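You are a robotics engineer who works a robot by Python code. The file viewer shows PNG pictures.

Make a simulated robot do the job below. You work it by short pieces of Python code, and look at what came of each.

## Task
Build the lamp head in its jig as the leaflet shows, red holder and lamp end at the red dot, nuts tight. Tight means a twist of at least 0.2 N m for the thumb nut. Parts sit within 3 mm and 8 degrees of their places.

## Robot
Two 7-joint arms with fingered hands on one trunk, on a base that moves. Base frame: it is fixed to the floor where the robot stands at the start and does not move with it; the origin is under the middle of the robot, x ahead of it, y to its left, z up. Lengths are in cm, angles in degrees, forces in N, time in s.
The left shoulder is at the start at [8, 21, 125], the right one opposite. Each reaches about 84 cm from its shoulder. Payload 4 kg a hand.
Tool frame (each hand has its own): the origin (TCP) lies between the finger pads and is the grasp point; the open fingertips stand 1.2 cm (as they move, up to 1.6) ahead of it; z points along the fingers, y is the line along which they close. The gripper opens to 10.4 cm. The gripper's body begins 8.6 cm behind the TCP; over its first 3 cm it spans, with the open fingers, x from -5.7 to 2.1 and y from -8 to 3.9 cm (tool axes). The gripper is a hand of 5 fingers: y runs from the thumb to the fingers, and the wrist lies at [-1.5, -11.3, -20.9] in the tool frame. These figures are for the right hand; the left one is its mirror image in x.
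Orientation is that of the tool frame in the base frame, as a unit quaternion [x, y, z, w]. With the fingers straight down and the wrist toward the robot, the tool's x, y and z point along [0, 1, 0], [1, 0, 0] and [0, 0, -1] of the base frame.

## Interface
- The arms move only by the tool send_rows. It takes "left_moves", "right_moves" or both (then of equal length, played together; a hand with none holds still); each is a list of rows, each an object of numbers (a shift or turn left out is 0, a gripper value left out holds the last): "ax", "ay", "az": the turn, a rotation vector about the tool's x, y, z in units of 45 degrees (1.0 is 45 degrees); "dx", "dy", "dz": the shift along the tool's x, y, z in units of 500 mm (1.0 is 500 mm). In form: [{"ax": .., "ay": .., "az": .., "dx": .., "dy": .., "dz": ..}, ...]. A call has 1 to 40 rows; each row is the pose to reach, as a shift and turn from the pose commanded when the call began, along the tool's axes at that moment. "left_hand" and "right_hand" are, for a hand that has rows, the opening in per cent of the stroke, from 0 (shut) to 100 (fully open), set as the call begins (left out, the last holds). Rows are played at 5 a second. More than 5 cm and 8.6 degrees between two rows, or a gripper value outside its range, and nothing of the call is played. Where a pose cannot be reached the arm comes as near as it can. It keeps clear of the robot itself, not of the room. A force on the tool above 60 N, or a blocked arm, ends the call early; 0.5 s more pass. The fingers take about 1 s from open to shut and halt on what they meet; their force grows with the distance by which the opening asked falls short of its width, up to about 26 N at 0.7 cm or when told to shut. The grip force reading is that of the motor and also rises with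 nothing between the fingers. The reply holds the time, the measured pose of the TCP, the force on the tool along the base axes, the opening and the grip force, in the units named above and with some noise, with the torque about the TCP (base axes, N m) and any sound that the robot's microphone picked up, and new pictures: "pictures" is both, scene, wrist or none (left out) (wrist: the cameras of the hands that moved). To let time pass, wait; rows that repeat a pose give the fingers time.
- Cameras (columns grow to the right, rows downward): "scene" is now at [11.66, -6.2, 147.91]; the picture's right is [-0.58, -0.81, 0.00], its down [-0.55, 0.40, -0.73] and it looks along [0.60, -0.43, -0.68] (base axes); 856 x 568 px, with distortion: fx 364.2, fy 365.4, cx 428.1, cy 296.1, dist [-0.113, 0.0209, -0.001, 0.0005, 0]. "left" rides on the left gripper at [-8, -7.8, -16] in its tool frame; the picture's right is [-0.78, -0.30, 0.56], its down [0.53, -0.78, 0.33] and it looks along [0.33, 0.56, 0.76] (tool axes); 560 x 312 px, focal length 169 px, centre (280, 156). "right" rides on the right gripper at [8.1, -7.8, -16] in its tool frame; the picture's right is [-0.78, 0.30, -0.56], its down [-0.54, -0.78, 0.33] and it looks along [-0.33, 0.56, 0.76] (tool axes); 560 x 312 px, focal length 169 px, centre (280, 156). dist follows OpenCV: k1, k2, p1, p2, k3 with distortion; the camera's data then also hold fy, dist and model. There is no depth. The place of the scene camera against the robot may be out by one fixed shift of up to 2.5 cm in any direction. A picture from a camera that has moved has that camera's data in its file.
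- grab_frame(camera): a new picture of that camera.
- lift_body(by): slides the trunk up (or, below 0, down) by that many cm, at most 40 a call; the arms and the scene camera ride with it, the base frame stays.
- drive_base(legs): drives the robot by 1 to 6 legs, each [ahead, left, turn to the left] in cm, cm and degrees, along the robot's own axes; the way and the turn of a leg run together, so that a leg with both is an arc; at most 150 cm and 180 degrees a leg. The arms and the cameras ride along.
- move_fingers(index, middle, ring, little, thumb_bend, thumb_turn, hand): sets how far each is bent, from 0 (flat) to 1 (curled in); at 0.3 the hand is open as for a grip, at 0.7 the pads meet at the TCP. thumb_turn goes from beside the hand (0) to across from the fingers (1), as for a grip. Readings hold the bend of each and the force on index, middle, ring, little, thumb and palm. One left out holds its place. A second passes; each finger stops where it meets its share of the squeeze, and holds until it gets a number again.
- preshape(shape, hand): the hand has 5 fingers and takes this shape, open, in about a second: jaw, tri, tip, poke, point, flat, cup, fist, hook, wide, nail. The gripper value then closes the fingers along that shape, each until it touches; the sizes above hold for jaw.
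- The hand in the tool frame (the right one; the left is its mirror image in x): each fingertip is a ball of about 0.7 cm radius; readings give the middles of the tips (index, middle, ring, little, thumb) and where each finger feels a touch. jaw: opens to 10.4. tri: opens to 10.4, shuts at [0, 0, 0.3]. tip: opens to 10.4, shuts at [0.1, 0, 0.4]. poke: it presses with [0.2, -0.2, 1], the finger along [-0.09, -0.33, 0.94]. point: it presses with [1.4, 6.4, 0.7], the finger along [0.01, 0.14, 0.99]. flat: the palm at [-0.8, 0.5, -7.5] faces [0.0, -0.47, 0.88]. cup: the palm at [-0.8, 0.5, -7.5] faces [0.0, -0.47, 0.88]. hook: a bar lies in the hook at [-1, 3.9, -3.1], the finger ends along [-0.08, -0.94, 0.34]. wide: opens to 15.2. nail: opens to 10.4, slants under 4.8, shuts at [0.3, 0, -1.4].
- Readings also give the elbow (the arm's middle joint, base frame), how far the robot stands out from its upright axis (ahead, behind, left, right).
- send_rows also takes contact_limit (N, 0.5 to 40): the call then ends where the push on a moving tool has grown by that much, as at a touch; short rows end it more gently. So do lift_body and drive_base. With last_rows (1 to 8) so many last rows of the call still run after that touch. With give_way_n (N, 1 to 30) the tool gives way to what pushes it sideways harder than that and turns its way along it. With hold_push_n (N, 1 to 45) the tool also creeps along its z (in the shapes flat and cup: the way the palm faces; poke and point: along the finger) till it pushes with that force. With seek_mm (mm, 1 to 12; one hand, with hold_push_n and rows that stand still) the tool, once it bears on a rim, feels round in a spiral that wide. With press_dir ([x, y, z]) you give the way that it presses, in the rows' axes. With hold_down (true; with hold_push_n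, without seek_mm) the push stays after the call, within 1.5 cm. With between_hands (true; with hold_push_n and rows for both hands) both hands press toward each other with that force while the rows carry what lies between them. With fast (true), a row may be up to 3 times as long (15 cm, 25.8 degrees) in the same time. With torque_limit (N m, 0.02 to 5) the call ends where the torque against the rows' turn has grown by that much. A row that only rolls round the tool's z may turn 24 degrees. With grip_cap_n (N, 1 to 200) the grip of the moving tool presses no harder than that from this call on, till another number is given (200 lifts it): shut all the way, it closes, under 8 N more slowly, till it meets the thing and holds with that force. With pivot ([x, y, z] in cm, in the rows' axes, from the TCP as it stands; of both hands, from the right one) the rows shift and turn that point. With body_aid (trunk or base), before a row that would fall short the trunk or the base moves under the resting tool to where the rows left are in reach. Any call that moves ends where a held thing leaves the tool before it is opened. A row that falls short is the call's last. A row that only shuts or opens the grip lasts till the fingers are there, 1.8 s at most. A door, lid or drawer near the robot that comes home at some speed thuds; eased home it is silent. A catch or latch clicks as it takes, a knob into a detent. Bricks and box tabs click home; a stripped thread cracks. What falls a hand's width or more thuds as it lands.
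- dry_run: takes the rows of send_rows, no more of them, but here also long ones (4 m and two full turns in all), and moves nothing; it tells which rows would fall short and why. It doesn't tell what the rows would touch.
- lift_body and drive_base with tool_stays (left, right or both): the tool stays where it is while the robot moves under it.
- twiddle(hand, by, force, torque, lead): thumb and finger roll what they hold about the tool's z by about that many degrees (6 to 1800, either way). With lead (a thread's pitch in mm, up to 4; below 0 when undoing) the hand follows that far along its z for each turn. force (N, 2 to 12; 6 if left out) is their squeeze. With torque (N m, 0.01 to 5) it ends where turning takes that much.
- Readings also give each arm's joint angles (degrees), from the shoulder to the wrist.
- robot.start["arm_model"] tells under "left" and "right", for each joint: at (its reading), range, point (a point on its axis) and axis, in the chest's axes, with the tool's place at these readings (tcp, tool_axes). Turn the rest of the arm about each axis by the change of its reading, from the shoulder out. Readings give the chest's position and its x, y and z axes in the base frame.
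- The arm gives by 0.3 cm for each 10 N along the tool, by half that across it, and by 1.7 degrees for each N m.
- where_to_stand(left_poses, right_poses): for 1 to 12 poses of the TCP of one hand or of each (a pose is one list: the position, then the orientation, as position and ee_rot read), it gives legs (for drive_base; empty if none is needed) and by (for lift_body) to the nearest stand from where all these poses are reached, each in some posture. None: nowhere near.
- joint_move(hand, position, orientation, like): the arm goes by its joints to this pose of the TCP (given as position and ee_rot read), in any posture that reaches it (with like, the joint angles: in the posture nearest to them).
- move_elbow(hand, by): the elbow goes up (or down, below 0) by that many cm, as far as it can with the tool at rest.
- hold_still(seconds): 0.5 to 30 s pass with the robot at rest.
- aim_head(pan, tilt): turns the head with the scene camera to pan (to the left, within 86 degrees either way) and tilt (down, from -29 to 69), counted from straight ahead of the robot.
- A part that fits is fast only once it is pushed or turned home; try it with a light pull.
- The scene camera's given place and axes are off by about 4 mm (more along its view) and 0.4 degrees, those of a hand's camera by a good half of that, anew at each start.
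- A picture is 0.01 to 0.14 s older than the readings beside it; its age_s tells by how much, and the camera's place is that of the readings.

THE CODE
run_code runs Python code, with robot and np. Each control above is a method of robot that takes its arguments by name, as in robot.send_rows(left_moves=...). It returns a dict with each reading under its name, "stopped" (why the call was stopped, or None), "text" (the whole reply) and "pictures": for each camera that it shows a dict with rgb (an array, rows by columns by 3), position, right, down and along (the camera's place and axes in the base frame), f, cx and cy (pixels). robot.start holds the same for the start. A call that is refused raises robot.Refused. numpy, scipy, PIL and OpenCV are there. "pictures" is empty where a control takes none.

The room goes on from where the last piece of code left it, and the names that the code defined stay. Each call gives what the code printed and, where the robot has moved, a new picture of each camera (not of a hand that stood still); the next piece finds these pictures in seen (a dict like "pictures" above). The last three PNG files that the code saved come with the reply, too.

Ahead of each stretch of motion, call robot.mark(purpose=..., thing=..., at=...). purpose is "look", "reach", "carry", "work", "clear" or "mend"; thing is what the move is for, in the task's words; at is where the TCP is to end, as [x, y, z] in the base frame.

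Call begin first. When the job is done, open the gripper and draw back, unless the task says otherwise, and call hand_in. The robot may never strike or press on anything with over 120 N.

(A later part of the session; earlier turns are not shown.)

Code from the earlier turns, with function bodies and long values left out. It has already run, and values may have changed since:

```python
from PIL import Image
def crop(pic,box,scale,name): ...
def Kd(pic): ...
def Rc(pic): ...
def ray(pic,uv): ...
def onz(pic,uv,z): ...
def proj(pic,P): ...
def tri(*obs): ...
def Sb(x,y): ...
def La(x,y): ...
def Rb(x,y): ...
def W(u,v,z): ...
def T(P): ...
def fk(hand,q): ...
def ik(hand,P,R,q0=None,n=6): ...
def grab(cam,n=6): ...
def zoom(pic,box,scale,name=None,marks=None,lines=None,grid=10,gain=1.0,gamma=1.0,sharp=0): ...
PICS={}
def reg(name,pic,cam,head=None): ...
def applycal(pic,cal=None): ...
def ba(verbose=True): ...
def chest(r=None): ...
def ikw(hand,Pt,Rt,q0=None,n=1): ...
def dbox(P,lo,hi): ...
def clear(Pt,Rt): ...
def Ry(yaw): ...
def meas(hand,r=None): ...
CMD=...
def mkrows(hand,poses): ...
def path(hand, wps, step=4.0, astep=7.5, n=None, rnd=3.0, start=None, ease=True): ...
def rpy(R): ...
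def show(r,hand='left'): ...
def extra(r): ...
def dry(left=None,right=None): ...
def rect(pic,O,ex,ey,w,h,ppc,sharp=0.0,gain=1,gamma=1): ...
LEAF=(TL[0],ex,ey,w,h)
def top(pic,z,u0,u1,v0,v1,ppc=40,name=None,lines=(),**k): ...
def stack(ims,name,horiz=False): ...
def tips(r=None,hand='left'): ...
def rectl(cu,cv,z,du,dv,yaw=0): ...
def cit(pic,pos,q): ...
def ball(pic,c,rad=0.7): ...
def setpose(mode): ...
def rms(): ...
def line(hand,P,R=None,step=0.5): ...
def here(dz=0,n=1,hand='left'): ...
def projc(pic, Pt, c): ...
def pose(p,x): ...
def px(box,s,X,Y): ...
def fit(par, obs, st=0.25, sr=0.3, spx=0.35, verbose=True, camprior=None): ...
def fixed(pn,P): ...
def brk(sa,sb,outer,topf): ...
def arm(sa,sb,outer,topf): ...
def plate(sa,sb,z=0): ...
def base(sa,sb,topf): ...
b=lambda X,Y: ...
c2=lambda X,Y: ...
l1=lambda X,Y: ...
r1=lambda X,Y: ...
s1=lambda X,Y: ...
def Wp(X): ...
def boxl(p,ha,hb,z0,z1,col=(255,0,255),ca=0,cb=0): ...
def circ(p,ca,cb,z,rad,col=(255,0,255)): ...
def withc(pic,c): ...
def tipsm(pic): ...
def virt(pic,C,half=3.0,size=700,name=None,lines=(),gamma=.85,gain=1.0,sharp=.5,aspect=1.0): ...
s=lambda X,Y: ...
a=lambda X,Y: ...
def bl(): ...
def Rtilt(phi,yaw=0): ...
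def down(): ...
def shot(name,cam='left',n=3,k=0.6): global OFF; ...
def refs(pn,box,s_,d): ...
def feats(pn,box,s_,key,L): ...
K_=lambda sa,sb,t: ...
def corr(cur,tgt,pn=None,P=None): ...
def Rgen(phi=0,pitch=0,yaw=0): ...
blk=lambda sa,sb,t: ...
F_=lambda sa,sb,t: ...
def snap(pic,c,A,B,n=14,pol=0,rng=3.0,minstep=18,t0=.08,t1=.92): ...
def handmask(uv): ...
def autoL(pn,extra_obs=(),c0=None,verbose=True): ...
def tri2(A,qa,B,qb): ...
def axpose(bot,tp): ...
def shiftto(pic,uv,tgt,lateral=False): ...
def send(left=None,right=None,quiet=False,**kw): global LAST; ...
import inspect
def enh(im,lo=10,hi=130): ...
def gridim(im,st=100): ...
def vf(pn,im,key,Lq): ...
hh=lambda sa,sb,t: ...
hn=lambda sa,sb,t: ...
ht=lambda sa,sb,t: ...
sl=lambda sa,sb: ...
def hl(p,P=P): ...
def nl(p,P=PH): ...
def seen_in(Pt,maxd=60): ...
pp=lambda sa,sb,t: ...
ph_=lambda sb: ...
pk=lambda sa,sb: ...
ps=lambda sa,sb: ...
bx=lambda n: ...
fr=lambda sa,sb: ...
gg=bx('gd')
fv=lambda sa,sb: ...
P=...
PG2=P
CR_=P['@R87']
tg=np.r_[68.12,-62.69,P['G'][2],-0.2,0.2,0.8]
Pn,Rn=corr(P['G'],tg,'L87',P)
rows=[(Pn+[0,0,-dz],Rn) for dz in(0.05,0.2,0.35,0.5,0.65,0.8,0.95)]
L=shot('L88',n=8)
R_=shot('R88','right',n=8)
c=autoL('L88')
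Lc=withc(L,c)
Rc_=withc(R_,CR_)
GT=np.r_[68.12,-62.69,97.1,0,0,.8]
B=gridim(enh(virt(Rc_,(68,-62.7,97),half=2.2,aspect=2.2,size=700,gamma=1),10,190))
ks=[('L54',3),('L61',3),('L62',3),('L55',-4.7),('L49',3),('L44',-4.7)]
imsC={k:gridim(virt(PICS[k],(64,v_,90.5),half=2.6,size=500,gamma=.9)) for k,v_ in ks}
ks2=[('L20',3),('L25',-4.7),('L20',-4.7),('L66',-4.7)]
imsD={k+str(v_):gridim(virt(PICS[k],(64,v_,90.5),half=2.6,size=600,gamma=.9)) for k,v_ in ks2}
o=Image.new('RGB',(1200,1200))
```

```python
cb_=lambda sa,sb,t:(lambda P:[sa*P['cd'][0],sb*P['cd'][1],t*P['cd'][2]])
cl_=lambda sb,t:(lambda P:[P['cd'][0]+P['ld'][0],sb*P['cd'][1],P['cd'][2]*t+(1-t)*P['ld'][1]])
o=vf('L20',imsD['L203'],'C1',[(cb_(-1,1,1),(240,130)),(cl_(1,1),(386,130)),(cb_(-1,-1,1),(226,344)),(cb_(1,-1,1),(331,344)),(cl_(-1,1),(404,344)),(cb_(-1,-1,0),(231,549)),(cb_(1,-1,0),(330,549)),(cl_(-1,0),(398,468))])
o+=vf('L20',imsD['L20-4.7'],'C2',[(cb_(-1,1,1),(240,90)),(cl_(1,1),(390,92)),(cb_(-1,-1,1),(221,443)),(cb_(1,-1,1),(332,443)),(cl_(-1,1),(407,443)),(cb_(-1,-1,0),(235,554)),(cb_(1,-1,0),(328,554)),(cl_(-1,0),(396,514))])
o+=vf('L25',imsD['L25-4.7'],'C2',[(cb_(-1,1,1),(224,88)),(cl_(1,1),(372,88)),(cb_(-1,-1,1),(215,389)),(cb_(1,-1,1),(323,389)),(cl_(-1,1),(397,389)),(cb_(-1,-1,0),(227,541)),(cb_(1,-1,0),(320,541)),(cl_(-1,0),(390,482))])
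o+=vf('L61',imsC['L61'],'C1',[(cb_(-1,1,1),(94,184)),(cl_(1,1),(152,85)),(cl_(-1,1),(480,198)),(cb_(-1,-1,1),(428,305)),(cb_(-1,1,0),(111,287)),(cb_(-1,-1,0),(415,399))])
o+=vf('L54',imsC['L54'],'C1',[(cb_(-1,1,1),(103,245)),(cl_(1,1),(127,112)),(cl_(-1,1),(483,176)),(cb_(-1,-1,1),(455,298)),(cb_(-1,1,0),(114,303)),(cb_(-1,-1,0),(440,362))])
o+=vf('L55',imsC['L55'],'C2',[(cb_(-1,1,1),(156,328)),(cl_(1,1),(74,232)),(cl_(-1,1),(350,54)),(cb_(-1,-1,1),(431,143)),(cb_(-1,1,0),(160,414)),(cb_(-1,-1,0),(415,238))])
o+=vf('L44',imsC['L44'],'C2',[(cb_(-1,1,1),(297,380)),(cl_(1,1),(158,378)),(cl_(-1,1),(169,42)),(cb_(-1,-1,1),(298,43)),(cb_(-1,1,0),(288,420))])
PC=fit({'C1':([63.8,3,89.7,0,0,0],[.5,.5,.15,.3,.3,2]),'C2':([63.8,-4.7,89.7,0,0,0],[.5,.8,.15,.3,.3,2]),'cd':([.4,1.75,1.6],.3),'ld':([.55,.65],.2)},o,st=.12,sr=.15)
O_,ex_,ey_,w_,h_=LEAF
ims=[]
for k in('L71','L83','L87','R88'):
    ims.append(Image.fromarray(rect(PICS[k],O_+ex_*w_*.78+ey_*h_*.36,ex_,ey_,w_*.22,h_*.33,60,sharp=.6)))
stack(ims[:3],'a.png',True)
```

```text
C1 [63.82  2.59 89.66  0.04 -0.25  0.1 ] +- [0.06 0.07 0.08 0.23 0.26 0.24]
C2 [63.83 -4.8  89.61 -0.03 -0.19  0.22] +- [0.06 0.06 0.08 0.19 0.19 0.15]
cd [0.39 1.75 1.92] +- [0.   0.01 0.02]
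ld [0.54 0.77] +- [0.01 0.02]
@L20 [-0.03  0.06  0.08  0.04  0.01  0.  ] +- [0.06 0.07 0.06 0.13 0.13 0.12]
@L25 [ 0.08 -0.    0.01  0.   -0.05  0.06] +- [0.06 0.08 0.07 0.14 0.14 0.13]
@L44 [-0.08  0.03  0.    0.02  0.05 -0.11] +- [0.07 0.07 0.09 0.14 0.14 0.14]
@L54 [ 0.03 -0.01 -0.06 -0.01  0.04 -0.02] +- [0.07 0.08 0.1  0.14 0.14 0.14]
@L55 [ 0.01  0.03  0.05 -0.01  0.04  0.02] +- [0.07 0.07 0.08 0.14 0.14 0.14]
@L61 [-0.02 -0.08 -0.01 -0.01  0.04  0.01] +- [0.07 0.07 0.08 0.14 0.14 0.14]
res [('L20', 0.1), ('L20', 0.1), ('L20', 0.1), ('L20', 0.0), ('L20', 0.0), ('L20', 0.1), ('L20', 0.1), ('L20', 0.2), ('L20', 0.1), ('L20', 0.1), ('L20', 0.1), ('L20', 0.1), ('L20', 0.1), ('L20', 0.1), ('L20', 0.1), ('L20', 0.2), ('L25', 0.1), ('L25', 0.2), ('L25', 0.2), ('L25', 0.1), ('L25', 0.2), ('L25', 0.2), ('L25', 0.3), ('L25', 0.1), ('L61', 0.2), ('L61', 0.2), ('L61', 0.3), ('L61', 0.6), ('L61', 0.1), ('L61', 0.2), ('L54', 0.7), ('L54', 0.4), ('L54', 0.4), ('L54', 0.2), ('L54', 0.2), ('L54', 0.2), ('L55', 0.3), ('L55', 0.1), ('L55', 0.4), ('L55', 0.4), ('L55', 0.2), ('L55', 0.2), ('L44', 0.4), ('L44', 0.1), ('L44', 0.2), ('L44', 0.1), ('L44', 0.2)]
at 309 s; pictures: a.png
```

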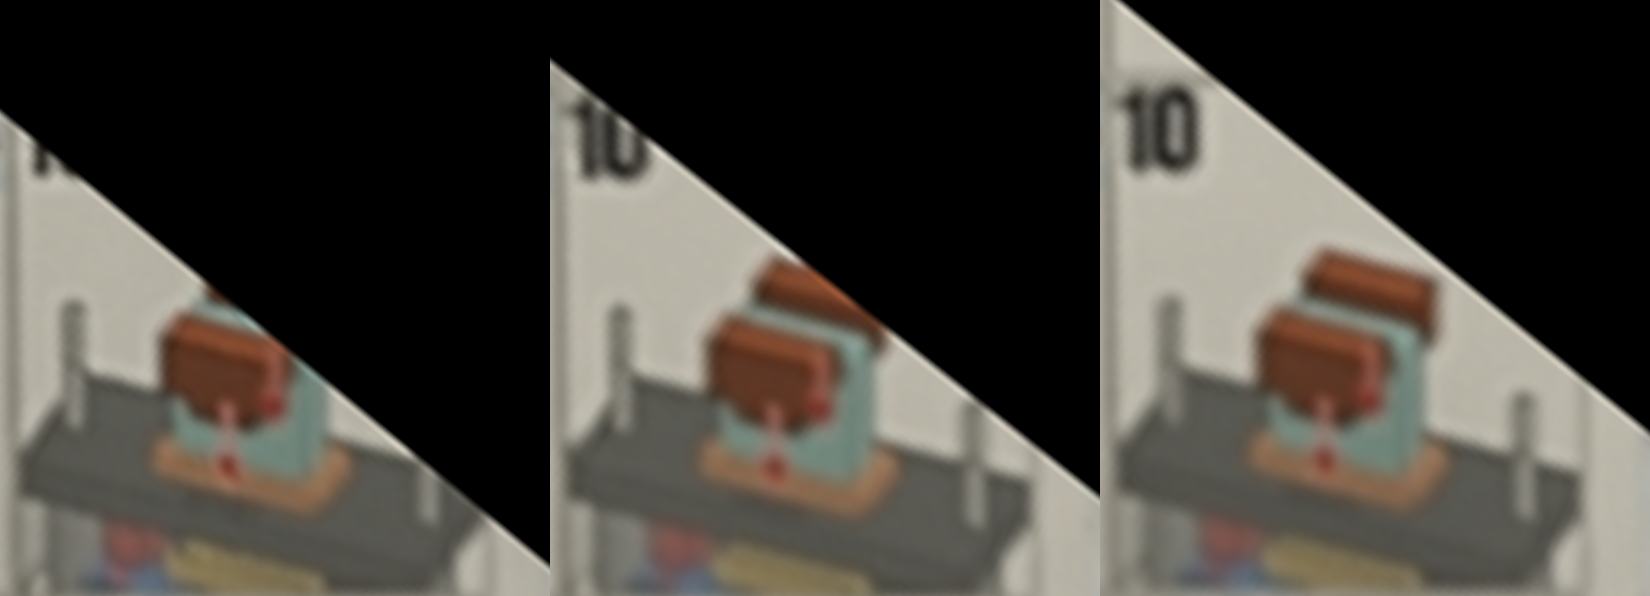

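```python
RF=Rtilt(30,-90);RB0=Rtilt(-25,90);RB1=Rtilt(-25,-90)
def dr(wps,step=12,astep=25):
    rw=path('left',wps,step=step,astep=astep,rnd=0,ease=False);t=robot.dry_run(left_moves=mkrows('left',rw))['text'];print(len(rw),t.split('\nleft fingertips')[0][:600])
dr([((68.4,-62.9,105),None),((66,-30,104),Ry(-50)),((64,-4.8,97),RF),((64,-4.8,91.4),None),((64,-4.8,98),None),((65,-40,106),None),((66.3,-62.7,106),None),((66.3,-62.7,98.4),None)])
dr([((68.4,-62.9,105),None),((66,-30,104),Ry(20)),((64,2.6,97),RB0),((64,2.6,91.4),None),((64,2.6,99),None),((66,-20,104),Rtilt(-15,0)),((68,-45,106),RB1),((70,-62.7,106),None),((70,-62.7,98.4),None)])
print(robot.start['arm_model']['left']['range'])
```

```text
12 every row is in reach
17 every row is in reach
[[-107.0, 107.0], [-66.0, 124.0], [-147.0, 147.0], [2.0, 147.0], [-164.0, 164.0], [-115.0, 115.0], [-172.0, 172.0]]
at 309 s; pictures: scene
```

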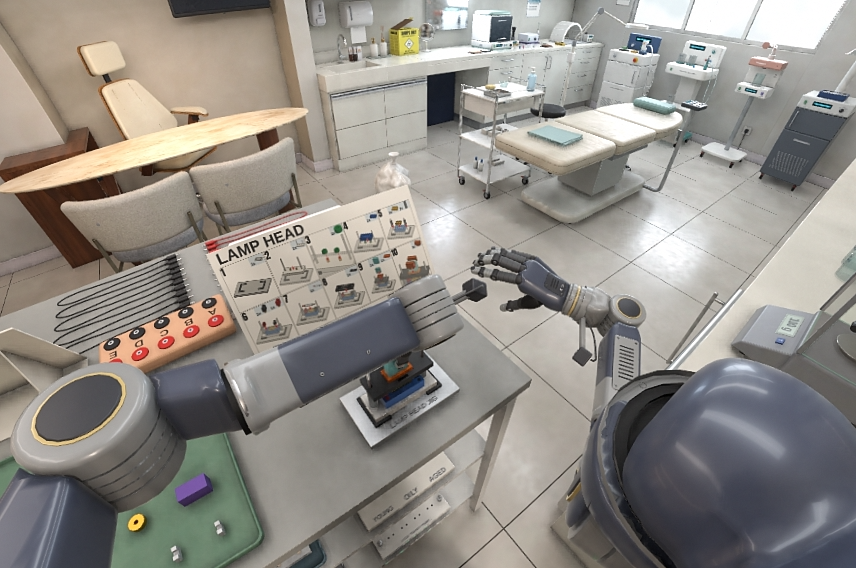

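```python
robot.mark(purpose='clear',thing='light guide',at=[float(x) for x in W(68.4,-62.9,104.5)])
P0=CMD['left'][0].copy();R0=CMD['left'][1]
r=send(left=[(P0+[0,0,dz],R0) for dz in(0.0,0.0,0.05)],left_hand=32,quiet=True);print(r['stopped'],r['left_grip_width'])
pt=np.array([.08,-.15,.33]);PK=np.array([63.98,-4.8,91.05])-RF@pt;print(PK)
robot.mark(purpose='reach',thing='front clamp',at=[float(x) for x in W(*PK)])
rows=path('left',[((68.4,-62.9,104.5),None),((67,-50,104.5),Ry(-12)),((64,-9,98),RF),(PK+[0,0,4.5],None)],step=4.5,rnd=2.2)
d=robot.dry_run(left_moves=mkrows('left',rows))['text'];print(len(rows),d[:30])
if d.startswith('every') and not r['stopped']:
    r=send(left=rows)
    if not r['stopped']:
        LAST=robot.preshape(shape='tip',hand='left');show(LAST)
        r=send(left=line('left',PK+[0,0,2.2],step=0.5),left_hand=47)
        L=shot('L89',n=6);R_=shot('R89','right',n=8);Rc_=withc(R_,CR_)
        def cll(p,P=PC,tab=False):
            w,l,h=P['cd'];lw,lz=P['ld']
            return boxl(p,w,l,0,h)+boxl(p,lw/2,l,lz,h,ca=w+lw/2)+(boxl(p,.16,.95,0,-.8,(255,0,0)) if tab else [])
        A=gridim(virt(L,(63.9,-4.8,91.5),half=4,size=800,gamma=.8,lines=cll(PC['C2'])+[(ball(L,W(*t)),(0,255,255)) for t in tipsm(L)[[0,4]]]));print(tipsm(L))
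        B=virt(Rc_,(68,-62.7,99),half=4,size=800,gamma=.7,lines=boxl(GT,*PG2['gd'][:2],0,PG2['gd'][2]));stack([A,B],'a.png',True)
```

```text
None 3.18
[63.75 -4.95 91.3 ]
18 every row is in reach
left fin
left t 316.3 stop: None | P [63.73 -4.68 95.75] rot [ 23.62 -23.54 -87.59] dCmd [-0.02  0.27 -0.05] F [-0.2  -0.92  0.1 ] Tq [ 0.02 -0.02  0.02] w 3.18 gf 0.0 ff [0.1, 0.0, 0.0, 0.0, 0.1, 0.1]
   > left joints allow a turn about the tool's z of: [170.0, -180.0]
left t 317.2 stop: None | P [63.7  -4.78 95.86] rot [ 23.62 -23.54 -87.48] dCmd [-0.05  0.17  0.06] F [-0.15 -0.16  0.3 ] Tq [-0.04 -0.01 -0.01] w 9.94 gf 0.1 ff [0.0, 0.0, 0.1, 0.1, 0.0, 0.0]
left t 319.3 stop: None | P [63.81 -4.89 93.5 ] rot [ 23.62 -23.54 -87.48] dCmd [0.07 0.06 0.  ] F [0.15 0.48 0.2 ] Tq [-0.01  0.02  0.01] w 4.82 gf 0.0 ff [0.0, 0.1, 0.1, 0.0, 0.0, 0.1]
   > left joints allow a turn about the tool's z of: [190.0, -190.0]
L89 cmd [63.75 -4.95 93.5 ] reading-cmd [0.07 0.06 0.  ] cam-cmd [ 0.01  0.01 -0.09] OFF [ 0.05  0.   -0.04]
[[ 63.96  -8.03  93.09]
 [ 62.15  -4.67  97.94]
 [ 63.12  -4.28  99.49]
 [ 63.82  -4.12 100.5 ]
 [ 63.93  -1.66  93.17]]
at 319 s; pictures: scene, left, a.png
```

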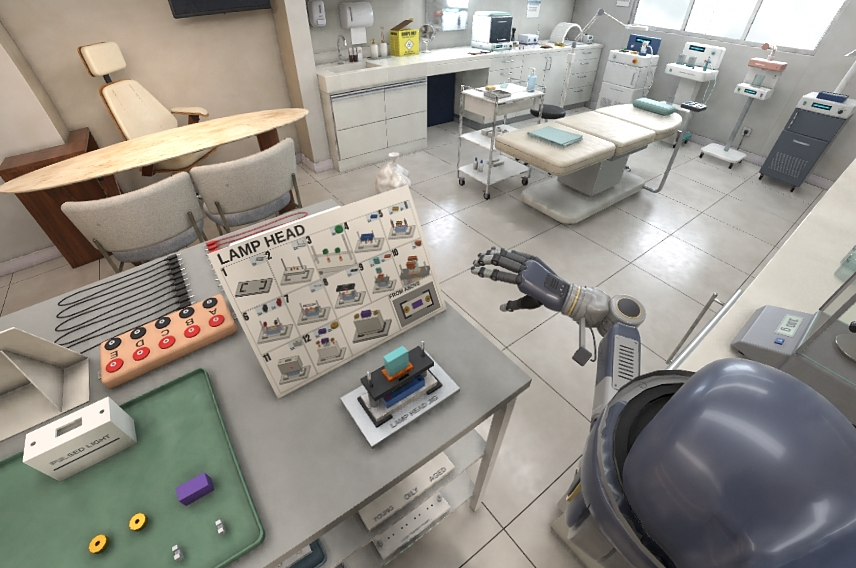

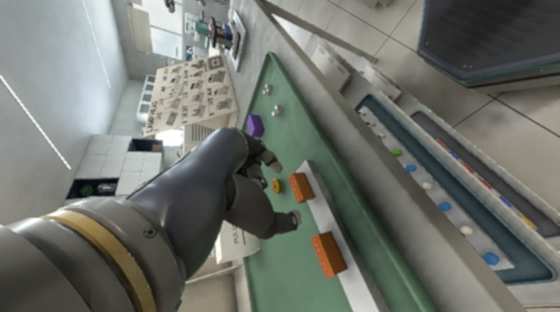

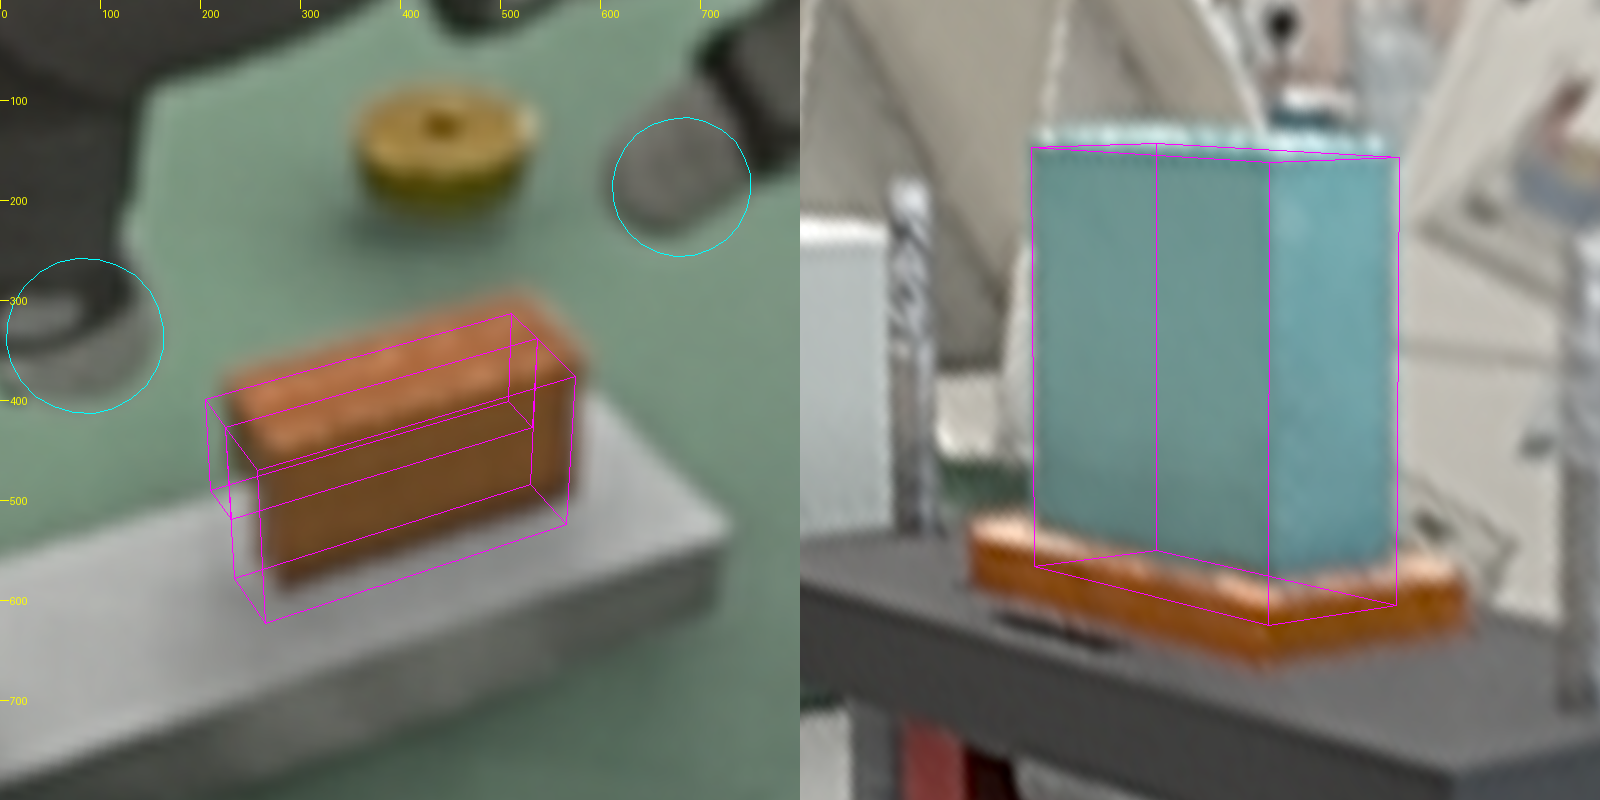

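```python
A=gridim(virt(L,(63.9,-4.8,90.7),half=2.6,size=700,gamma=.8));A1=gridim(virt(L,(63.9,2.6,90.7),half=2.6,size=700,gamma=.8));stack([A,A1],'a.png',True)
```

```text
at 319 s; pictures: a.png
```

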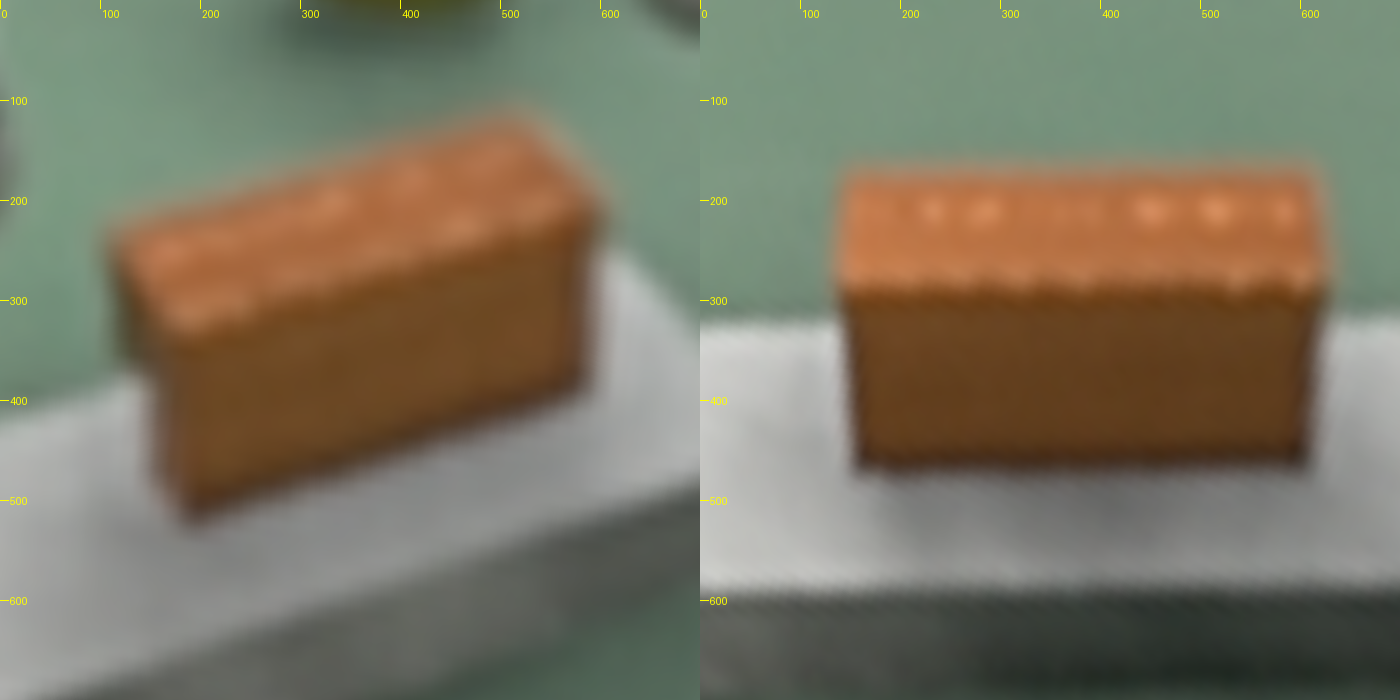

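```python
CF={'cd':(PC['cd'],.01),'ld':(PC['ld'],.01)}
o=vf('L89',A,PC['C2'],[(cl_(1,1),(103,230)),(cl_(-1,1),(522,108)),(cb_(-1,-1,1),(603,205)),(cb_(-1,1,1),(180,347)),(cb_(-1,1,0),(188,530)),(cb_(-1,-1,0),(591,395))])
o+=vf('L89',A1,PC['C1'],[(cl_(1,1),(142,167)),(cl_(-1,1),(620,165)),(cb_(-1,-1,1),(630,290)),(cb_(-1,1,1),(135,293)),(cb_(-1,1,0),(153,474)),(cb_(-1,-1,0),(611,470))])
P=fit(CF,o,st=.25,sr=.2)
print(tipsm(L)[[0,4]]+P['@L89'][:3])
```

```text
cd [0.4  1.75 1.91] +- [0.01 0.01 0.01]
ld [0.54 0.77] +- [0.01 0.01]
@L89 [-0.09  0.21 -0.02  0.2   0.19 -0.1 ] +- [0.07 0.07 0.07 0.17 0.21 0.17]
res [('L89', 0.2), ('L89', 0.3), ('L89', 0.3), ('L89', 0.7), ('L89', 0.4), ('L89', 0.4), ('L89', 0.3), ('L89', 0.3), ('L89', 0.7), ('L89', 0.6), ('L89', 0.3), ('L89', 0.3)]
[[63.87 -7.82 93.07]
 [63.84 -1.45 93.15]]
at 319 s; pictures: none, as the robot has not moved
```

```python
r=send(left=line('left',(63.8,-5.1,91.33),step=0.75),contact_limit=3)
if not r['stopped']:
    r=send(left=here(0,4),left_hand=0,grip_cap_n=7);print(tips())
    if not r['stopped']:
        robot.mark(purpose='carry',thing='front clamp',at=[float(x) for x in W(66.3,-62.9,98.4)])
        r=send(left=line('left',CMD['left'][0]+[0,0,1.8],step=0.6),contact_limit=8)
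    L=shot('L90',n=6);Lc=withc(L,P['@L89']);A=gridim(virt(Lc,(63.9,-4.8,92),half=3.2,size=900,gamma=.8,lines=cll(PC['C2']+[0,0,1.8,0,0,0],tab=True)));A.save('a.png')
```

```text
left t 320.7 stop: None | P [63.83 -4.95 91.26] rot [ 23.62 -23.54 -87.48] dCmd [ 0.03  0.15 -0.07] F [0.82 0.08 0.2 ] Tq [-0.01 -0.    0.03] w 4.82 gf 0.0 ff [0.0, 0.0, 0.0, 0.1, 0.0, 0.0]
   > left joints allow a turn about the tool's z of: [190.0, -160.0]
left t 322.8 stop: None | P [63.83 -4.95 91.27] rot [ 23.62 -23.54 -87.48] dCmd [ 0.03  0.15 -0.06] F [-0.31 -0.32  0.3 ] Tq [0.03 0.04 0.  ] w 2.94 gf 6.9 ff [6.6, 0.0, 0.0, 0.0, 6.8, 0.1]
   > left_mean force: [-0.23, 0.01, 0.07]
   > left_touch: [[-0.01, 1.81, 0.4], -, -, -, [0.05, -1.81, 0.22]]
   > right_mean force: [-0.12, 0.05, 0.02]
   > left joints allow a turn about the tool's z of: [190.0, -160.0]
[[64.   -7.32 90.99]
 [61.74 -4.63 96.65]
 [62.77 -4.39 98.07]
 [63.41 -4.21 99.13]
 [63.99 -2.53 90.92]]
left t 323.9 stop: None | P [63.88 -5.03 93.15] rot [ 23.52 -23.47 -87.49] dCmd [0.08 0.07 0.02] F [-0.47 -0.17 -0.5 ] Tq [-0.02 -0.02  0.04] w 2.93 gf 7.0 ff [6.7, 0.0, 0.0, 0.0, 6.7, 0.0]
   > left_touch: [[0.0, 1.78, 0.4], -, -, -, [0.0, -1.73, 0.32]]
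   > left joints allow a turn about the tool's z of: [190.0, -190.0]
L90 cmd [63.8  -5.1  93.13] reading-cmd [0.08 0.07 0.02] cam-cmd [-0.08 -0.11  0.02] OFF [ 0.02 -0.01 -0.01]
at 324 s; pictures: scene, left, a.png
```

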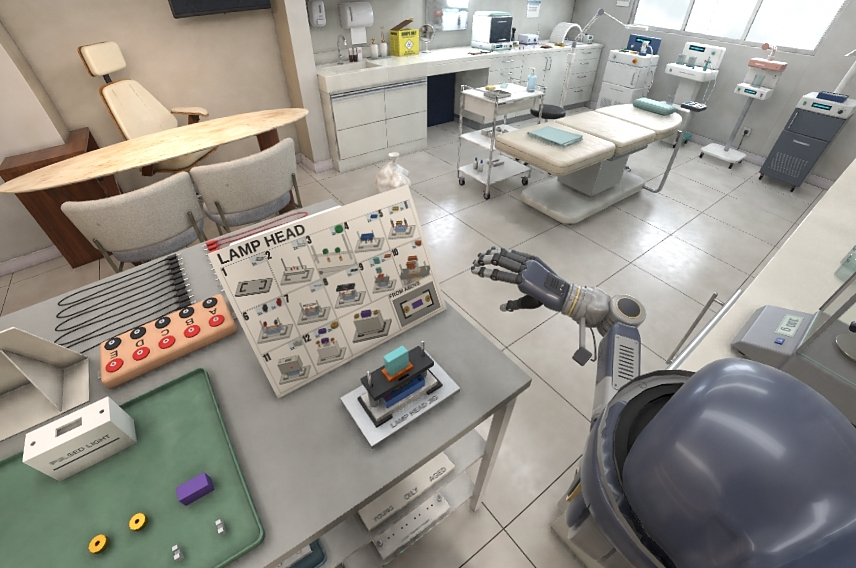

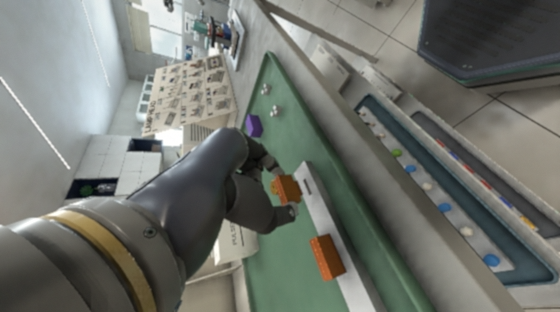

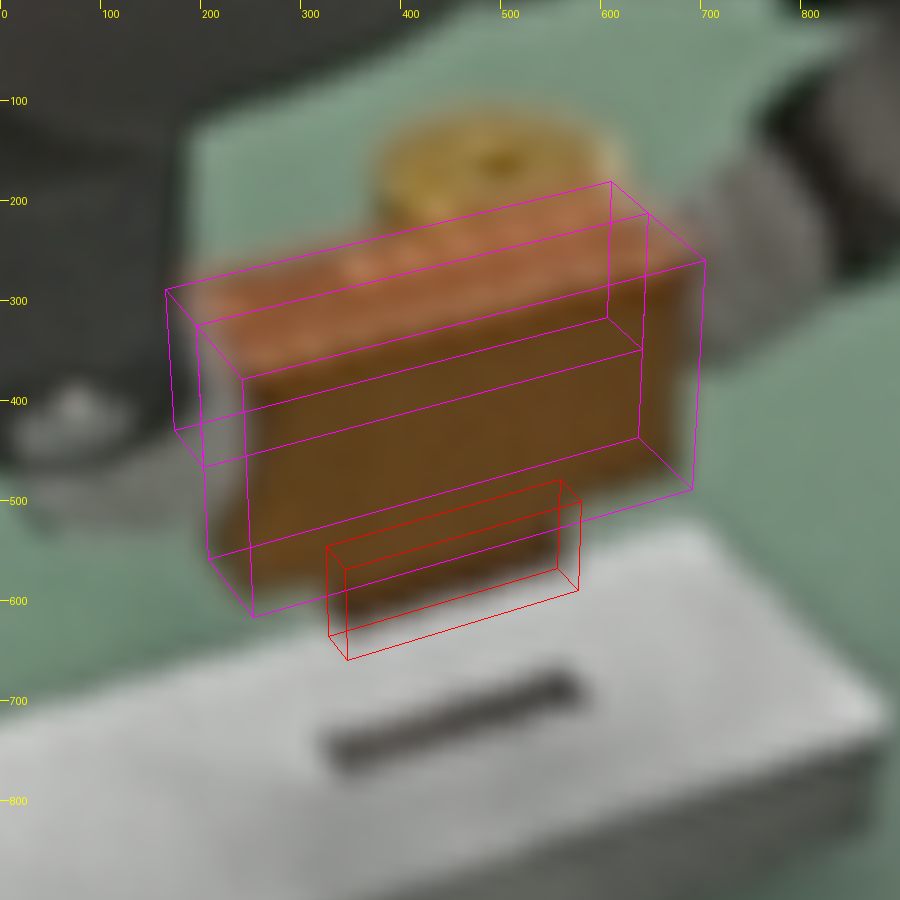

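```python
rows=path('left',[((63.5,-8,98),None),((62.5,-35,101),None),((62.8,-61,101),None),((65.73,-62.82,99.6),None)],step=4.3,rnd=2.5)
d=robot.dry_run(left_moves=mkrows('left',rows))['text'];print(len(rows),d[:30],[p_ for p_,_ in rows[-4:]])
if d.startswith('every'):
    r=send(left=rows)
    L=shot('L91',n=8);R_=shot('R91','right',n=8)
    c=autoL('L91');Lc=withc(L,c);Rc_=withc(R_,CR_)
    PLc=PG2['PL'].copy()
    def slots(p): return boxl(p,.2,1.03,1.04,1.04,(0,255,0),ca=-1.85)+boxl(p,.2,1.03,1.04,1.04,(0,255,0),ca=1.85)
    A=gridim(virt(Lc,(66.5,-62.7,98),half=3.6,aspect=1.7,size=900,gamma=.8));B=gridim(virt(Rc_,(67,-62.7,98),half=3,aspect=1.9,size=800,gamma=.8))
    A.save('a.png');B.save('b.png')
```

```text
16 every row is in reach
left fin [array([ 62.74, -55.4 , 101.  ]), array([ 62.9 , -59.62, 100.94]), array([ 64.56, -62.1 , 100.16]), array([ 65.73, -62.82,  99.6 ])]
left t 327.6 stop: None | P [ 65.81 -62.9   99.52] rot [ 23.59 -23.37 -87.49] dCmd [ 0.08 -0.08 -0.08] F [-0.36 -0.77 -0.5 ] Tq [0.01 0.01 0.02] w 2.91 gf 6.5 ff [6.6, 0.0, 0.0, 0.1, 6.5, 0.1]
   > left_touch: [[-0.02, 1.8, 0.39], -, -, -, [-0.01, -1.78, 0.31]]
   > left joints allow a turn about the tool's z of: [110.0, -170.0]
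L91 cmd [ 65.73 -62.82  99.6 ] reading-cmd [ 0.08 -0.08 -0.08] cam-cmd [ 0.07 -0.16 -0.1 ] OFF [ 0.06 -0.07 -0.06]
L91 corr [-0.36  0.22  0.04  0.2   0.03  0.12] [(2, 0.12, 0.12), (13, 0.05, 0.05), (14, 0.01, 0.02), (14, -0.02, 0.07)]
at 328 s; pictures: scene, left, a.png, b.png
```

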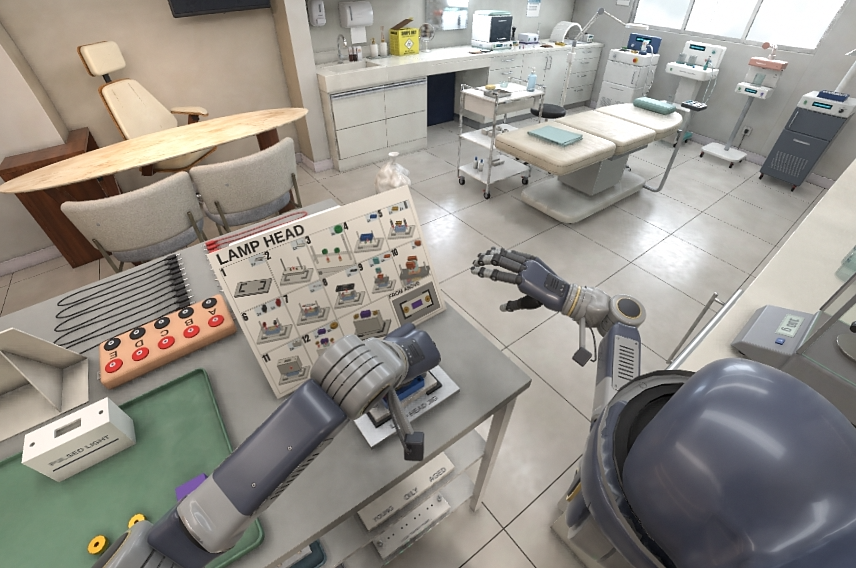

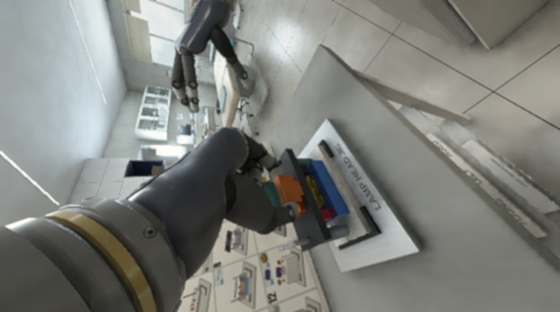

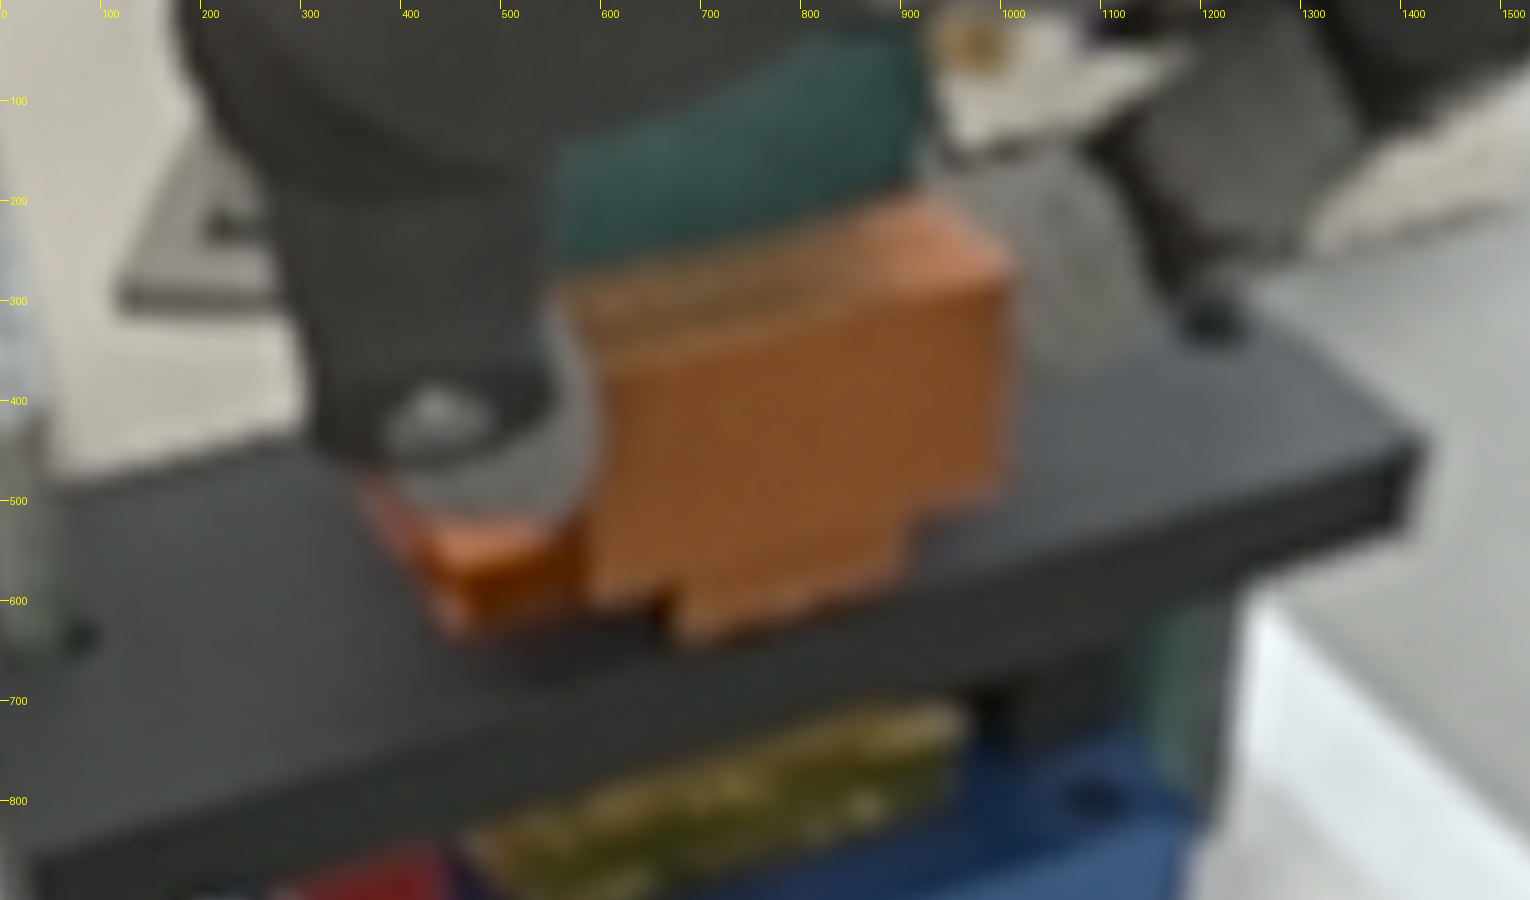

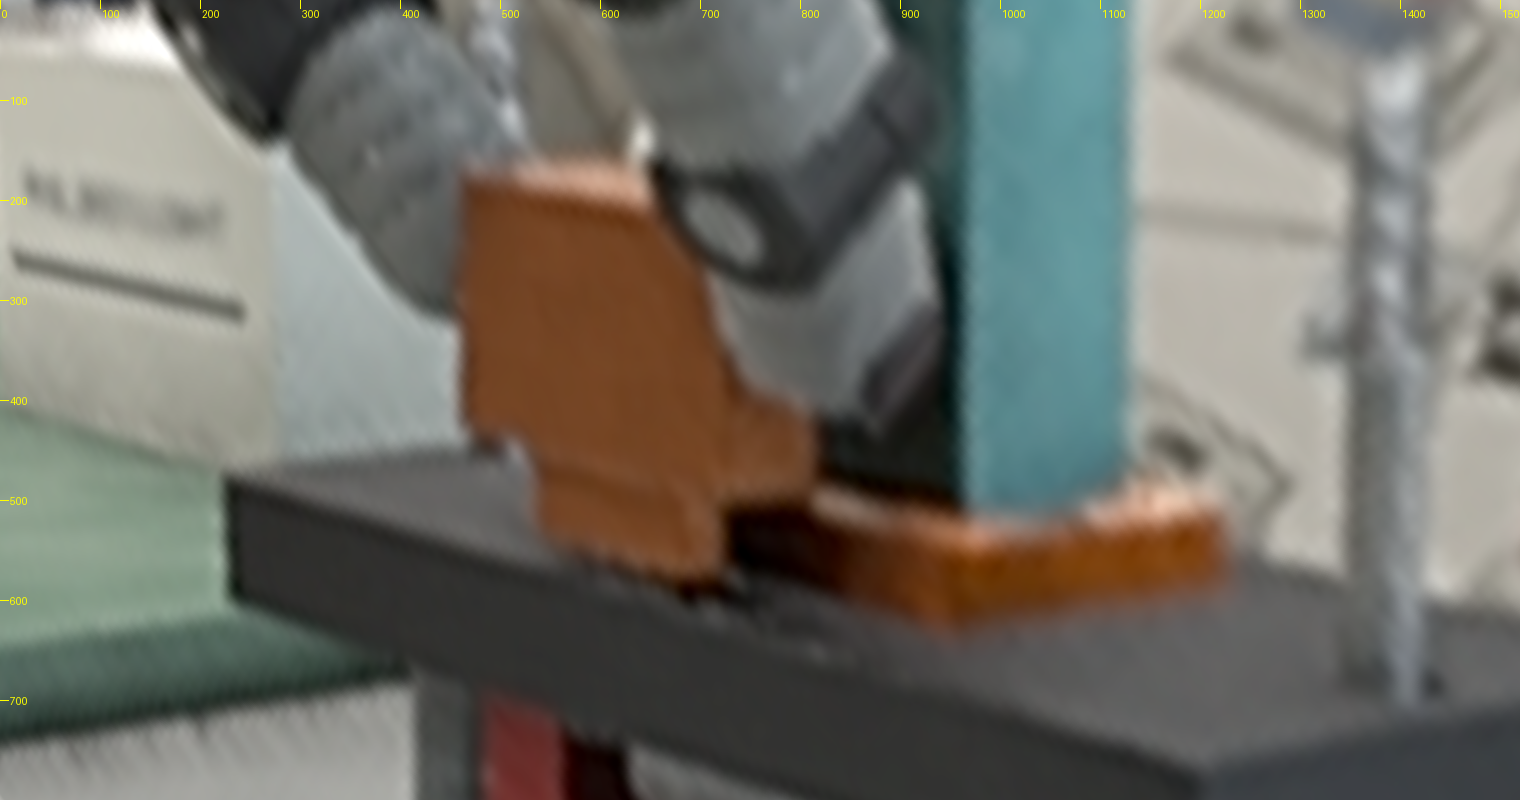

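```python
tb_=lambda sa,sb,t:(lambda P:[sa*P['td'][0],sb*P['td'][1],-t*P['td'][2]])
oC=vf('L91',A,'C',[(cl_(-1,1),(925,187)),(cb_(-1,-1,1),(1018,268)),(cb_(-1,-1,0),(1006,497)),(cb_(-1,1,0),(592,610)),(tb_(-1,1,1),(685,652)),(tb_(-1,-1,1),(905,578)),((cb_(-1,1,1),cb_(-1,-1,1)),[(620,372),(800,322)]),((cl_(1,1),cl_(-1,1)),[(570,280),(760,230)])])
oC+=vf('R91',B,'C',[(cb_(-1,1,1),(460,178)),(cb_(-1,1,0),(466,437)),(cb_(-1,-1,0),(720,508)),(cb_(1,-1,0),(817,495)),(tb_(-1,1,1),(535,538)),(tb_(-1,-1,1),(690,588)),(tb_(1,-1,1),(728,578)),((cb_(-1,1,1),cb_(-1,-1,1)),[(640,205)]),((cb_(1,-1,0),cb_(1,-1,1)),[(815,430)])])
oP=vf('R91',B,'PL',[(pp(-1,1,1),(226,480)),(pp(-1,1,0),(230,598)),(pp(-1,-1,1),(1200,775)),(ph_(-1),(1395,682)),((pp(-1,-1,1),pp(1,-1,1)),[(1510,712)])])
oP+=vf('L91',A,'PL',[(pp(-1,-1,1),(1432,438)),(pp(-1,-1,0),(1410,540)),((pp(-1,1,1),pp(-1,-1,1)),[(40,858),(500,708)]),(ph_(-1),(1212,325)),(ph_(1),(55,638)),((pp(1,1,1),pp(1,-1,1)),[(80,485),(280,438)])])
oG=vf('R91',B,'G',[((gg(-1,-1,0),gg(-1,-1,1)),[(968,50),(965,480)]),((gg(1,-1,0),gg(1,-1,1)),[(1135,50),(1130,460)])])
PF={k:(PG2[k],.02) for k in('pa','pb','ph','hb5')}
P=fit({**PF,**CF,'td':([.15,.92,.65],[.05,.06,.1]),'gd':(PG2['gd'],.01),'G':(GT,[.1,.1,.05,.5,.5,1]),'PL':(PLc,[.1,.1,.08,.3,.4,.5]),'C':([65.7,-62.6,97.9,0,0,0],[.5,.5,.5,6,6,6])},oC+oP+oG,camprior={'L91':(c,np.array([.08]*3+[.1]*3)),'R91':(CR_,np.array([.1]*3+[.05]*3))})
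S=pose(P['PL'],[-1.85,0,P['ph']]);print('slot',S,'tab end',pose(P['C'],[0,0,-P['td'][2]]))
Lc=fixed('L91',P);Rc_=fixed('R91',P)
def cll(p,P=PC,tab=None):
    w,l,h=P['cd'];lw,lz=P['ld']
    return boxl(p,w,l,0,h)+boxl(p,lw/2,l,lz,h,ca=w+lw/2)+(boxl(p,tab[0],tab[1],0,-tab[2],(255,0,0)) if tab is not None else [])
stack([virt(x,(66.5,-62.7,98),half=3.2,size=800,gamma=.7,lines=cll(P['C'],P,P['td'])+slots(P['PL'])) for x in(Lc,Rc_)],'a.png',True)
```

```text
pa 2.36 +- 0.02
pb 6.24 +- 0.02
ph 1.04 +- 0.02
hb5 5.5 +- 0.02
cd [0.4  1.76 1.94] +- [0.01 0.01 0.01]
ld [0.54 0.77] +- [0.01 0.01]
td [0.19 1.   0.76] +- [0.02 0.02 0.03]
gd [0.8  1.94 4.37] +- [0.01 0.01 0.01]
G [ 68.11 -62.67  97.1   -0.04  -0.03   1.15] +- [0.08 0.08 0.05 0.46 0.44 0.88]
PL [ 68.11 -62.69  95.69  -0.06  -0.14   0.6 ] +- [0.06 0.06 0.06 0.15 0.33 0.21]
C [ 65.87 -62.55  97.74  -0.1    0.79   0.03] +- [0.06 0.06 0.06 0.51 0.69 0.57]
@L91 [-0.34  0.21 -0.02  0.22  0.02  0.12] +- [0.06 0.06 0.06 0.09 0.09 0.09]
@R91 [-0.02  0.12 -0.02 -0.24 -0.37 -0.11] +- [0.07 0.08 0.06 0.05 0.05 0.05]
res [('L91', 0.7), ('L91', 0.3), ('L91', 0.4), ('L91', 0.5), ('L91', 0.5), ('L91', 0.1), ('L91', 0.2), ('L91', 0.5), ('R91', 0.2), ('R91', 0.3), ('R91', 0.5), ('R91', 0.3), ('R91', 0.3), ('R91', 0.3), ('R91', 0.1), ('R91', 0.3), ('R91', 0.1), ('R91', 0.1), ('R91', 0.0), ('R91', 0.3), ('R91', 0.6), ('R91', 0.2), ('L91', 0.1), ('L91', 0.4), ('L91', 0.4), ('L91', 0.5), ('L91', 0.6), ('L91', 0.6), ('R91', 0.1), ('R91', 0.1)]
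slot [ 66.26 -62.71  96.73] tab end [ 65.86 -62.55  96.98]
at 328 s; pictures: a.png
```

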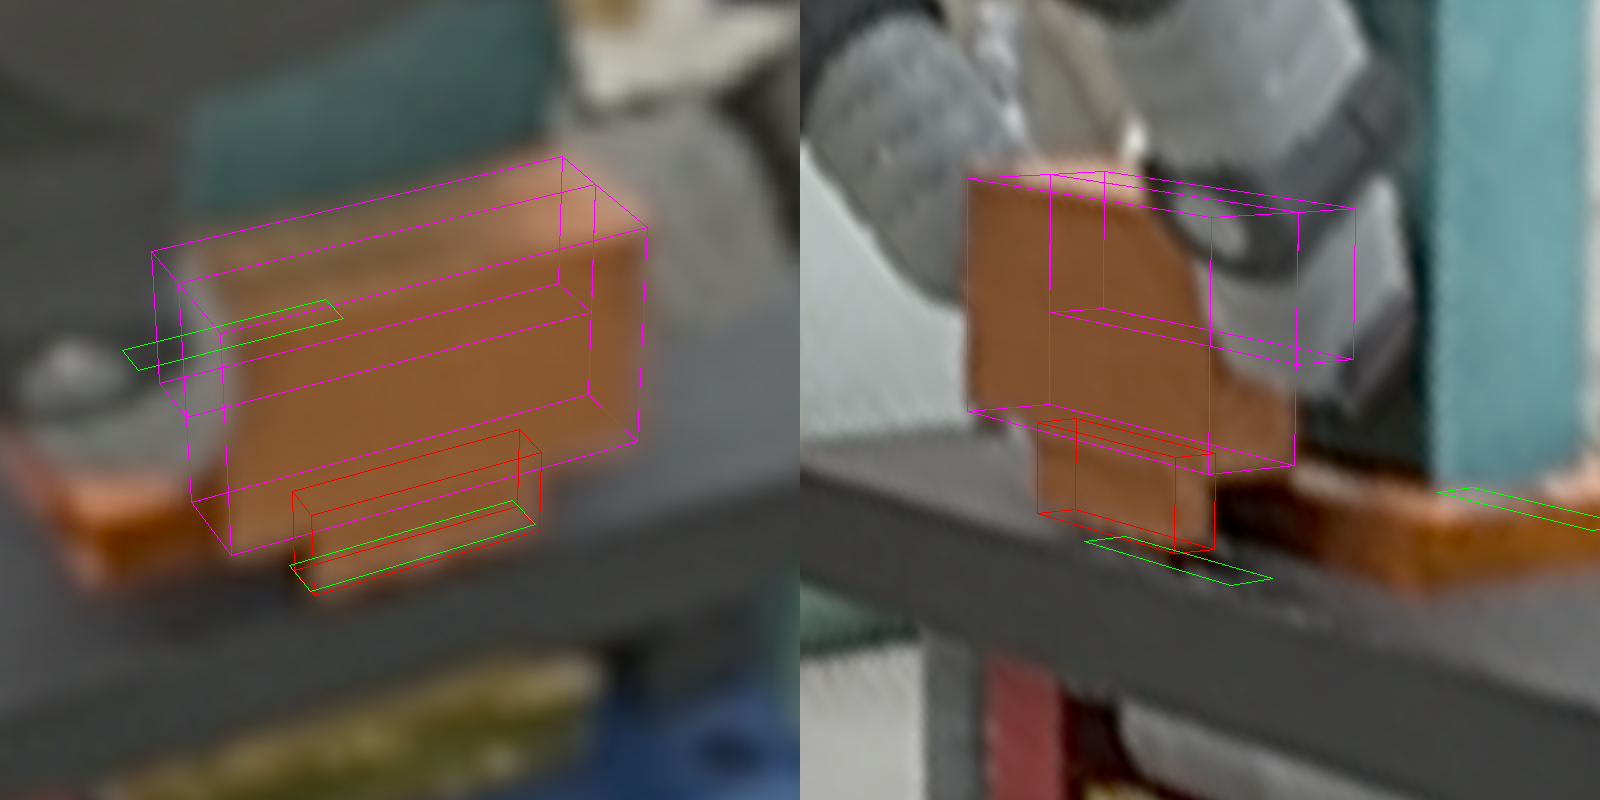

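```python
PK1=P;CR_=P['@R91']
tg=np.r_[S[0],S[1],P['C'][2],-0.06,0.4,0.5]
Pn,Rn=corr(P['C'],tg,'L91',P);print(Pn-CMD['left'][0])
rows=[((Pn+CMD['left'][0])/2,Rn)]+[(Pn+[0,0,-dz],Rn) for dz in(0.0,0.12,0.3,0.5,0.75,1.0,1.2)]
r=send(left=rows,contact_limit=2.2)
print('descended',Pn[2]-CMD['left'][0][2])
L=shot('L92',n=8);R_=shot('R92','right',n=8)
c=autoL('L92');Lc=withc(L,c);Rc_=withc(R_,CR_)
CT=np.r_[S,0,0,.6]
stack([virt(x,(66.5,-62.7,98),half=3.2,size=800,gamma=.7,lines=cll(CT,P)+slots(P['PL'])) for x in(Lc,Rc_)],'a.png',True)
```

```text
[ 0.38 -0.16 -0.  ]
left t 329.8 stop: stopped in row 8 (left hand): the force on the tool changed by as much as was asked; the commanded pose now lies on the row's line, as far along as the tool got | P [ 66.26 -62.98  98.69] rot [ 24.31 -23.87 -86.94] dCmd [ 0.15  0.   -0.06] F [ 0.01 -0.32  1.1 ] Tq [-0.02 -0.04 -0.01] w 2.9 gf 7.2 ff [6.9, 0.0, 0.0, 0.0, 6.5, 0.0]
   > left_touch: [[0.02, 1.82, 0.38], -, -, -, [0.05, -1.85, 0.33]]
   > left joints allow a turn about the tool's z of: [110.0, -160.0]
   > stopped in row 8 (left hand): the force on the tool changed by as much as was asked; the commanded pose now lies on the row's line, as far along as the tool got
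descended 0.8519052144510084
L92 cmd [ 66.11 -62.98  98.75] reading-cmd [ 0.15  0.   -0.06] cam-cmd [ 0.08 -0.12 -0.2 ] OFF [ 0.09 -0.06 -0.1 ]
L92 corr [-1.07  1.13  0.9   0.34 -0.45  0.19] [(7, 0.22, 0.22), (13, -0.0, 0.04), (14, 0.09, 0.1)]
at 330 s; pictures: scene, left, a.png
```

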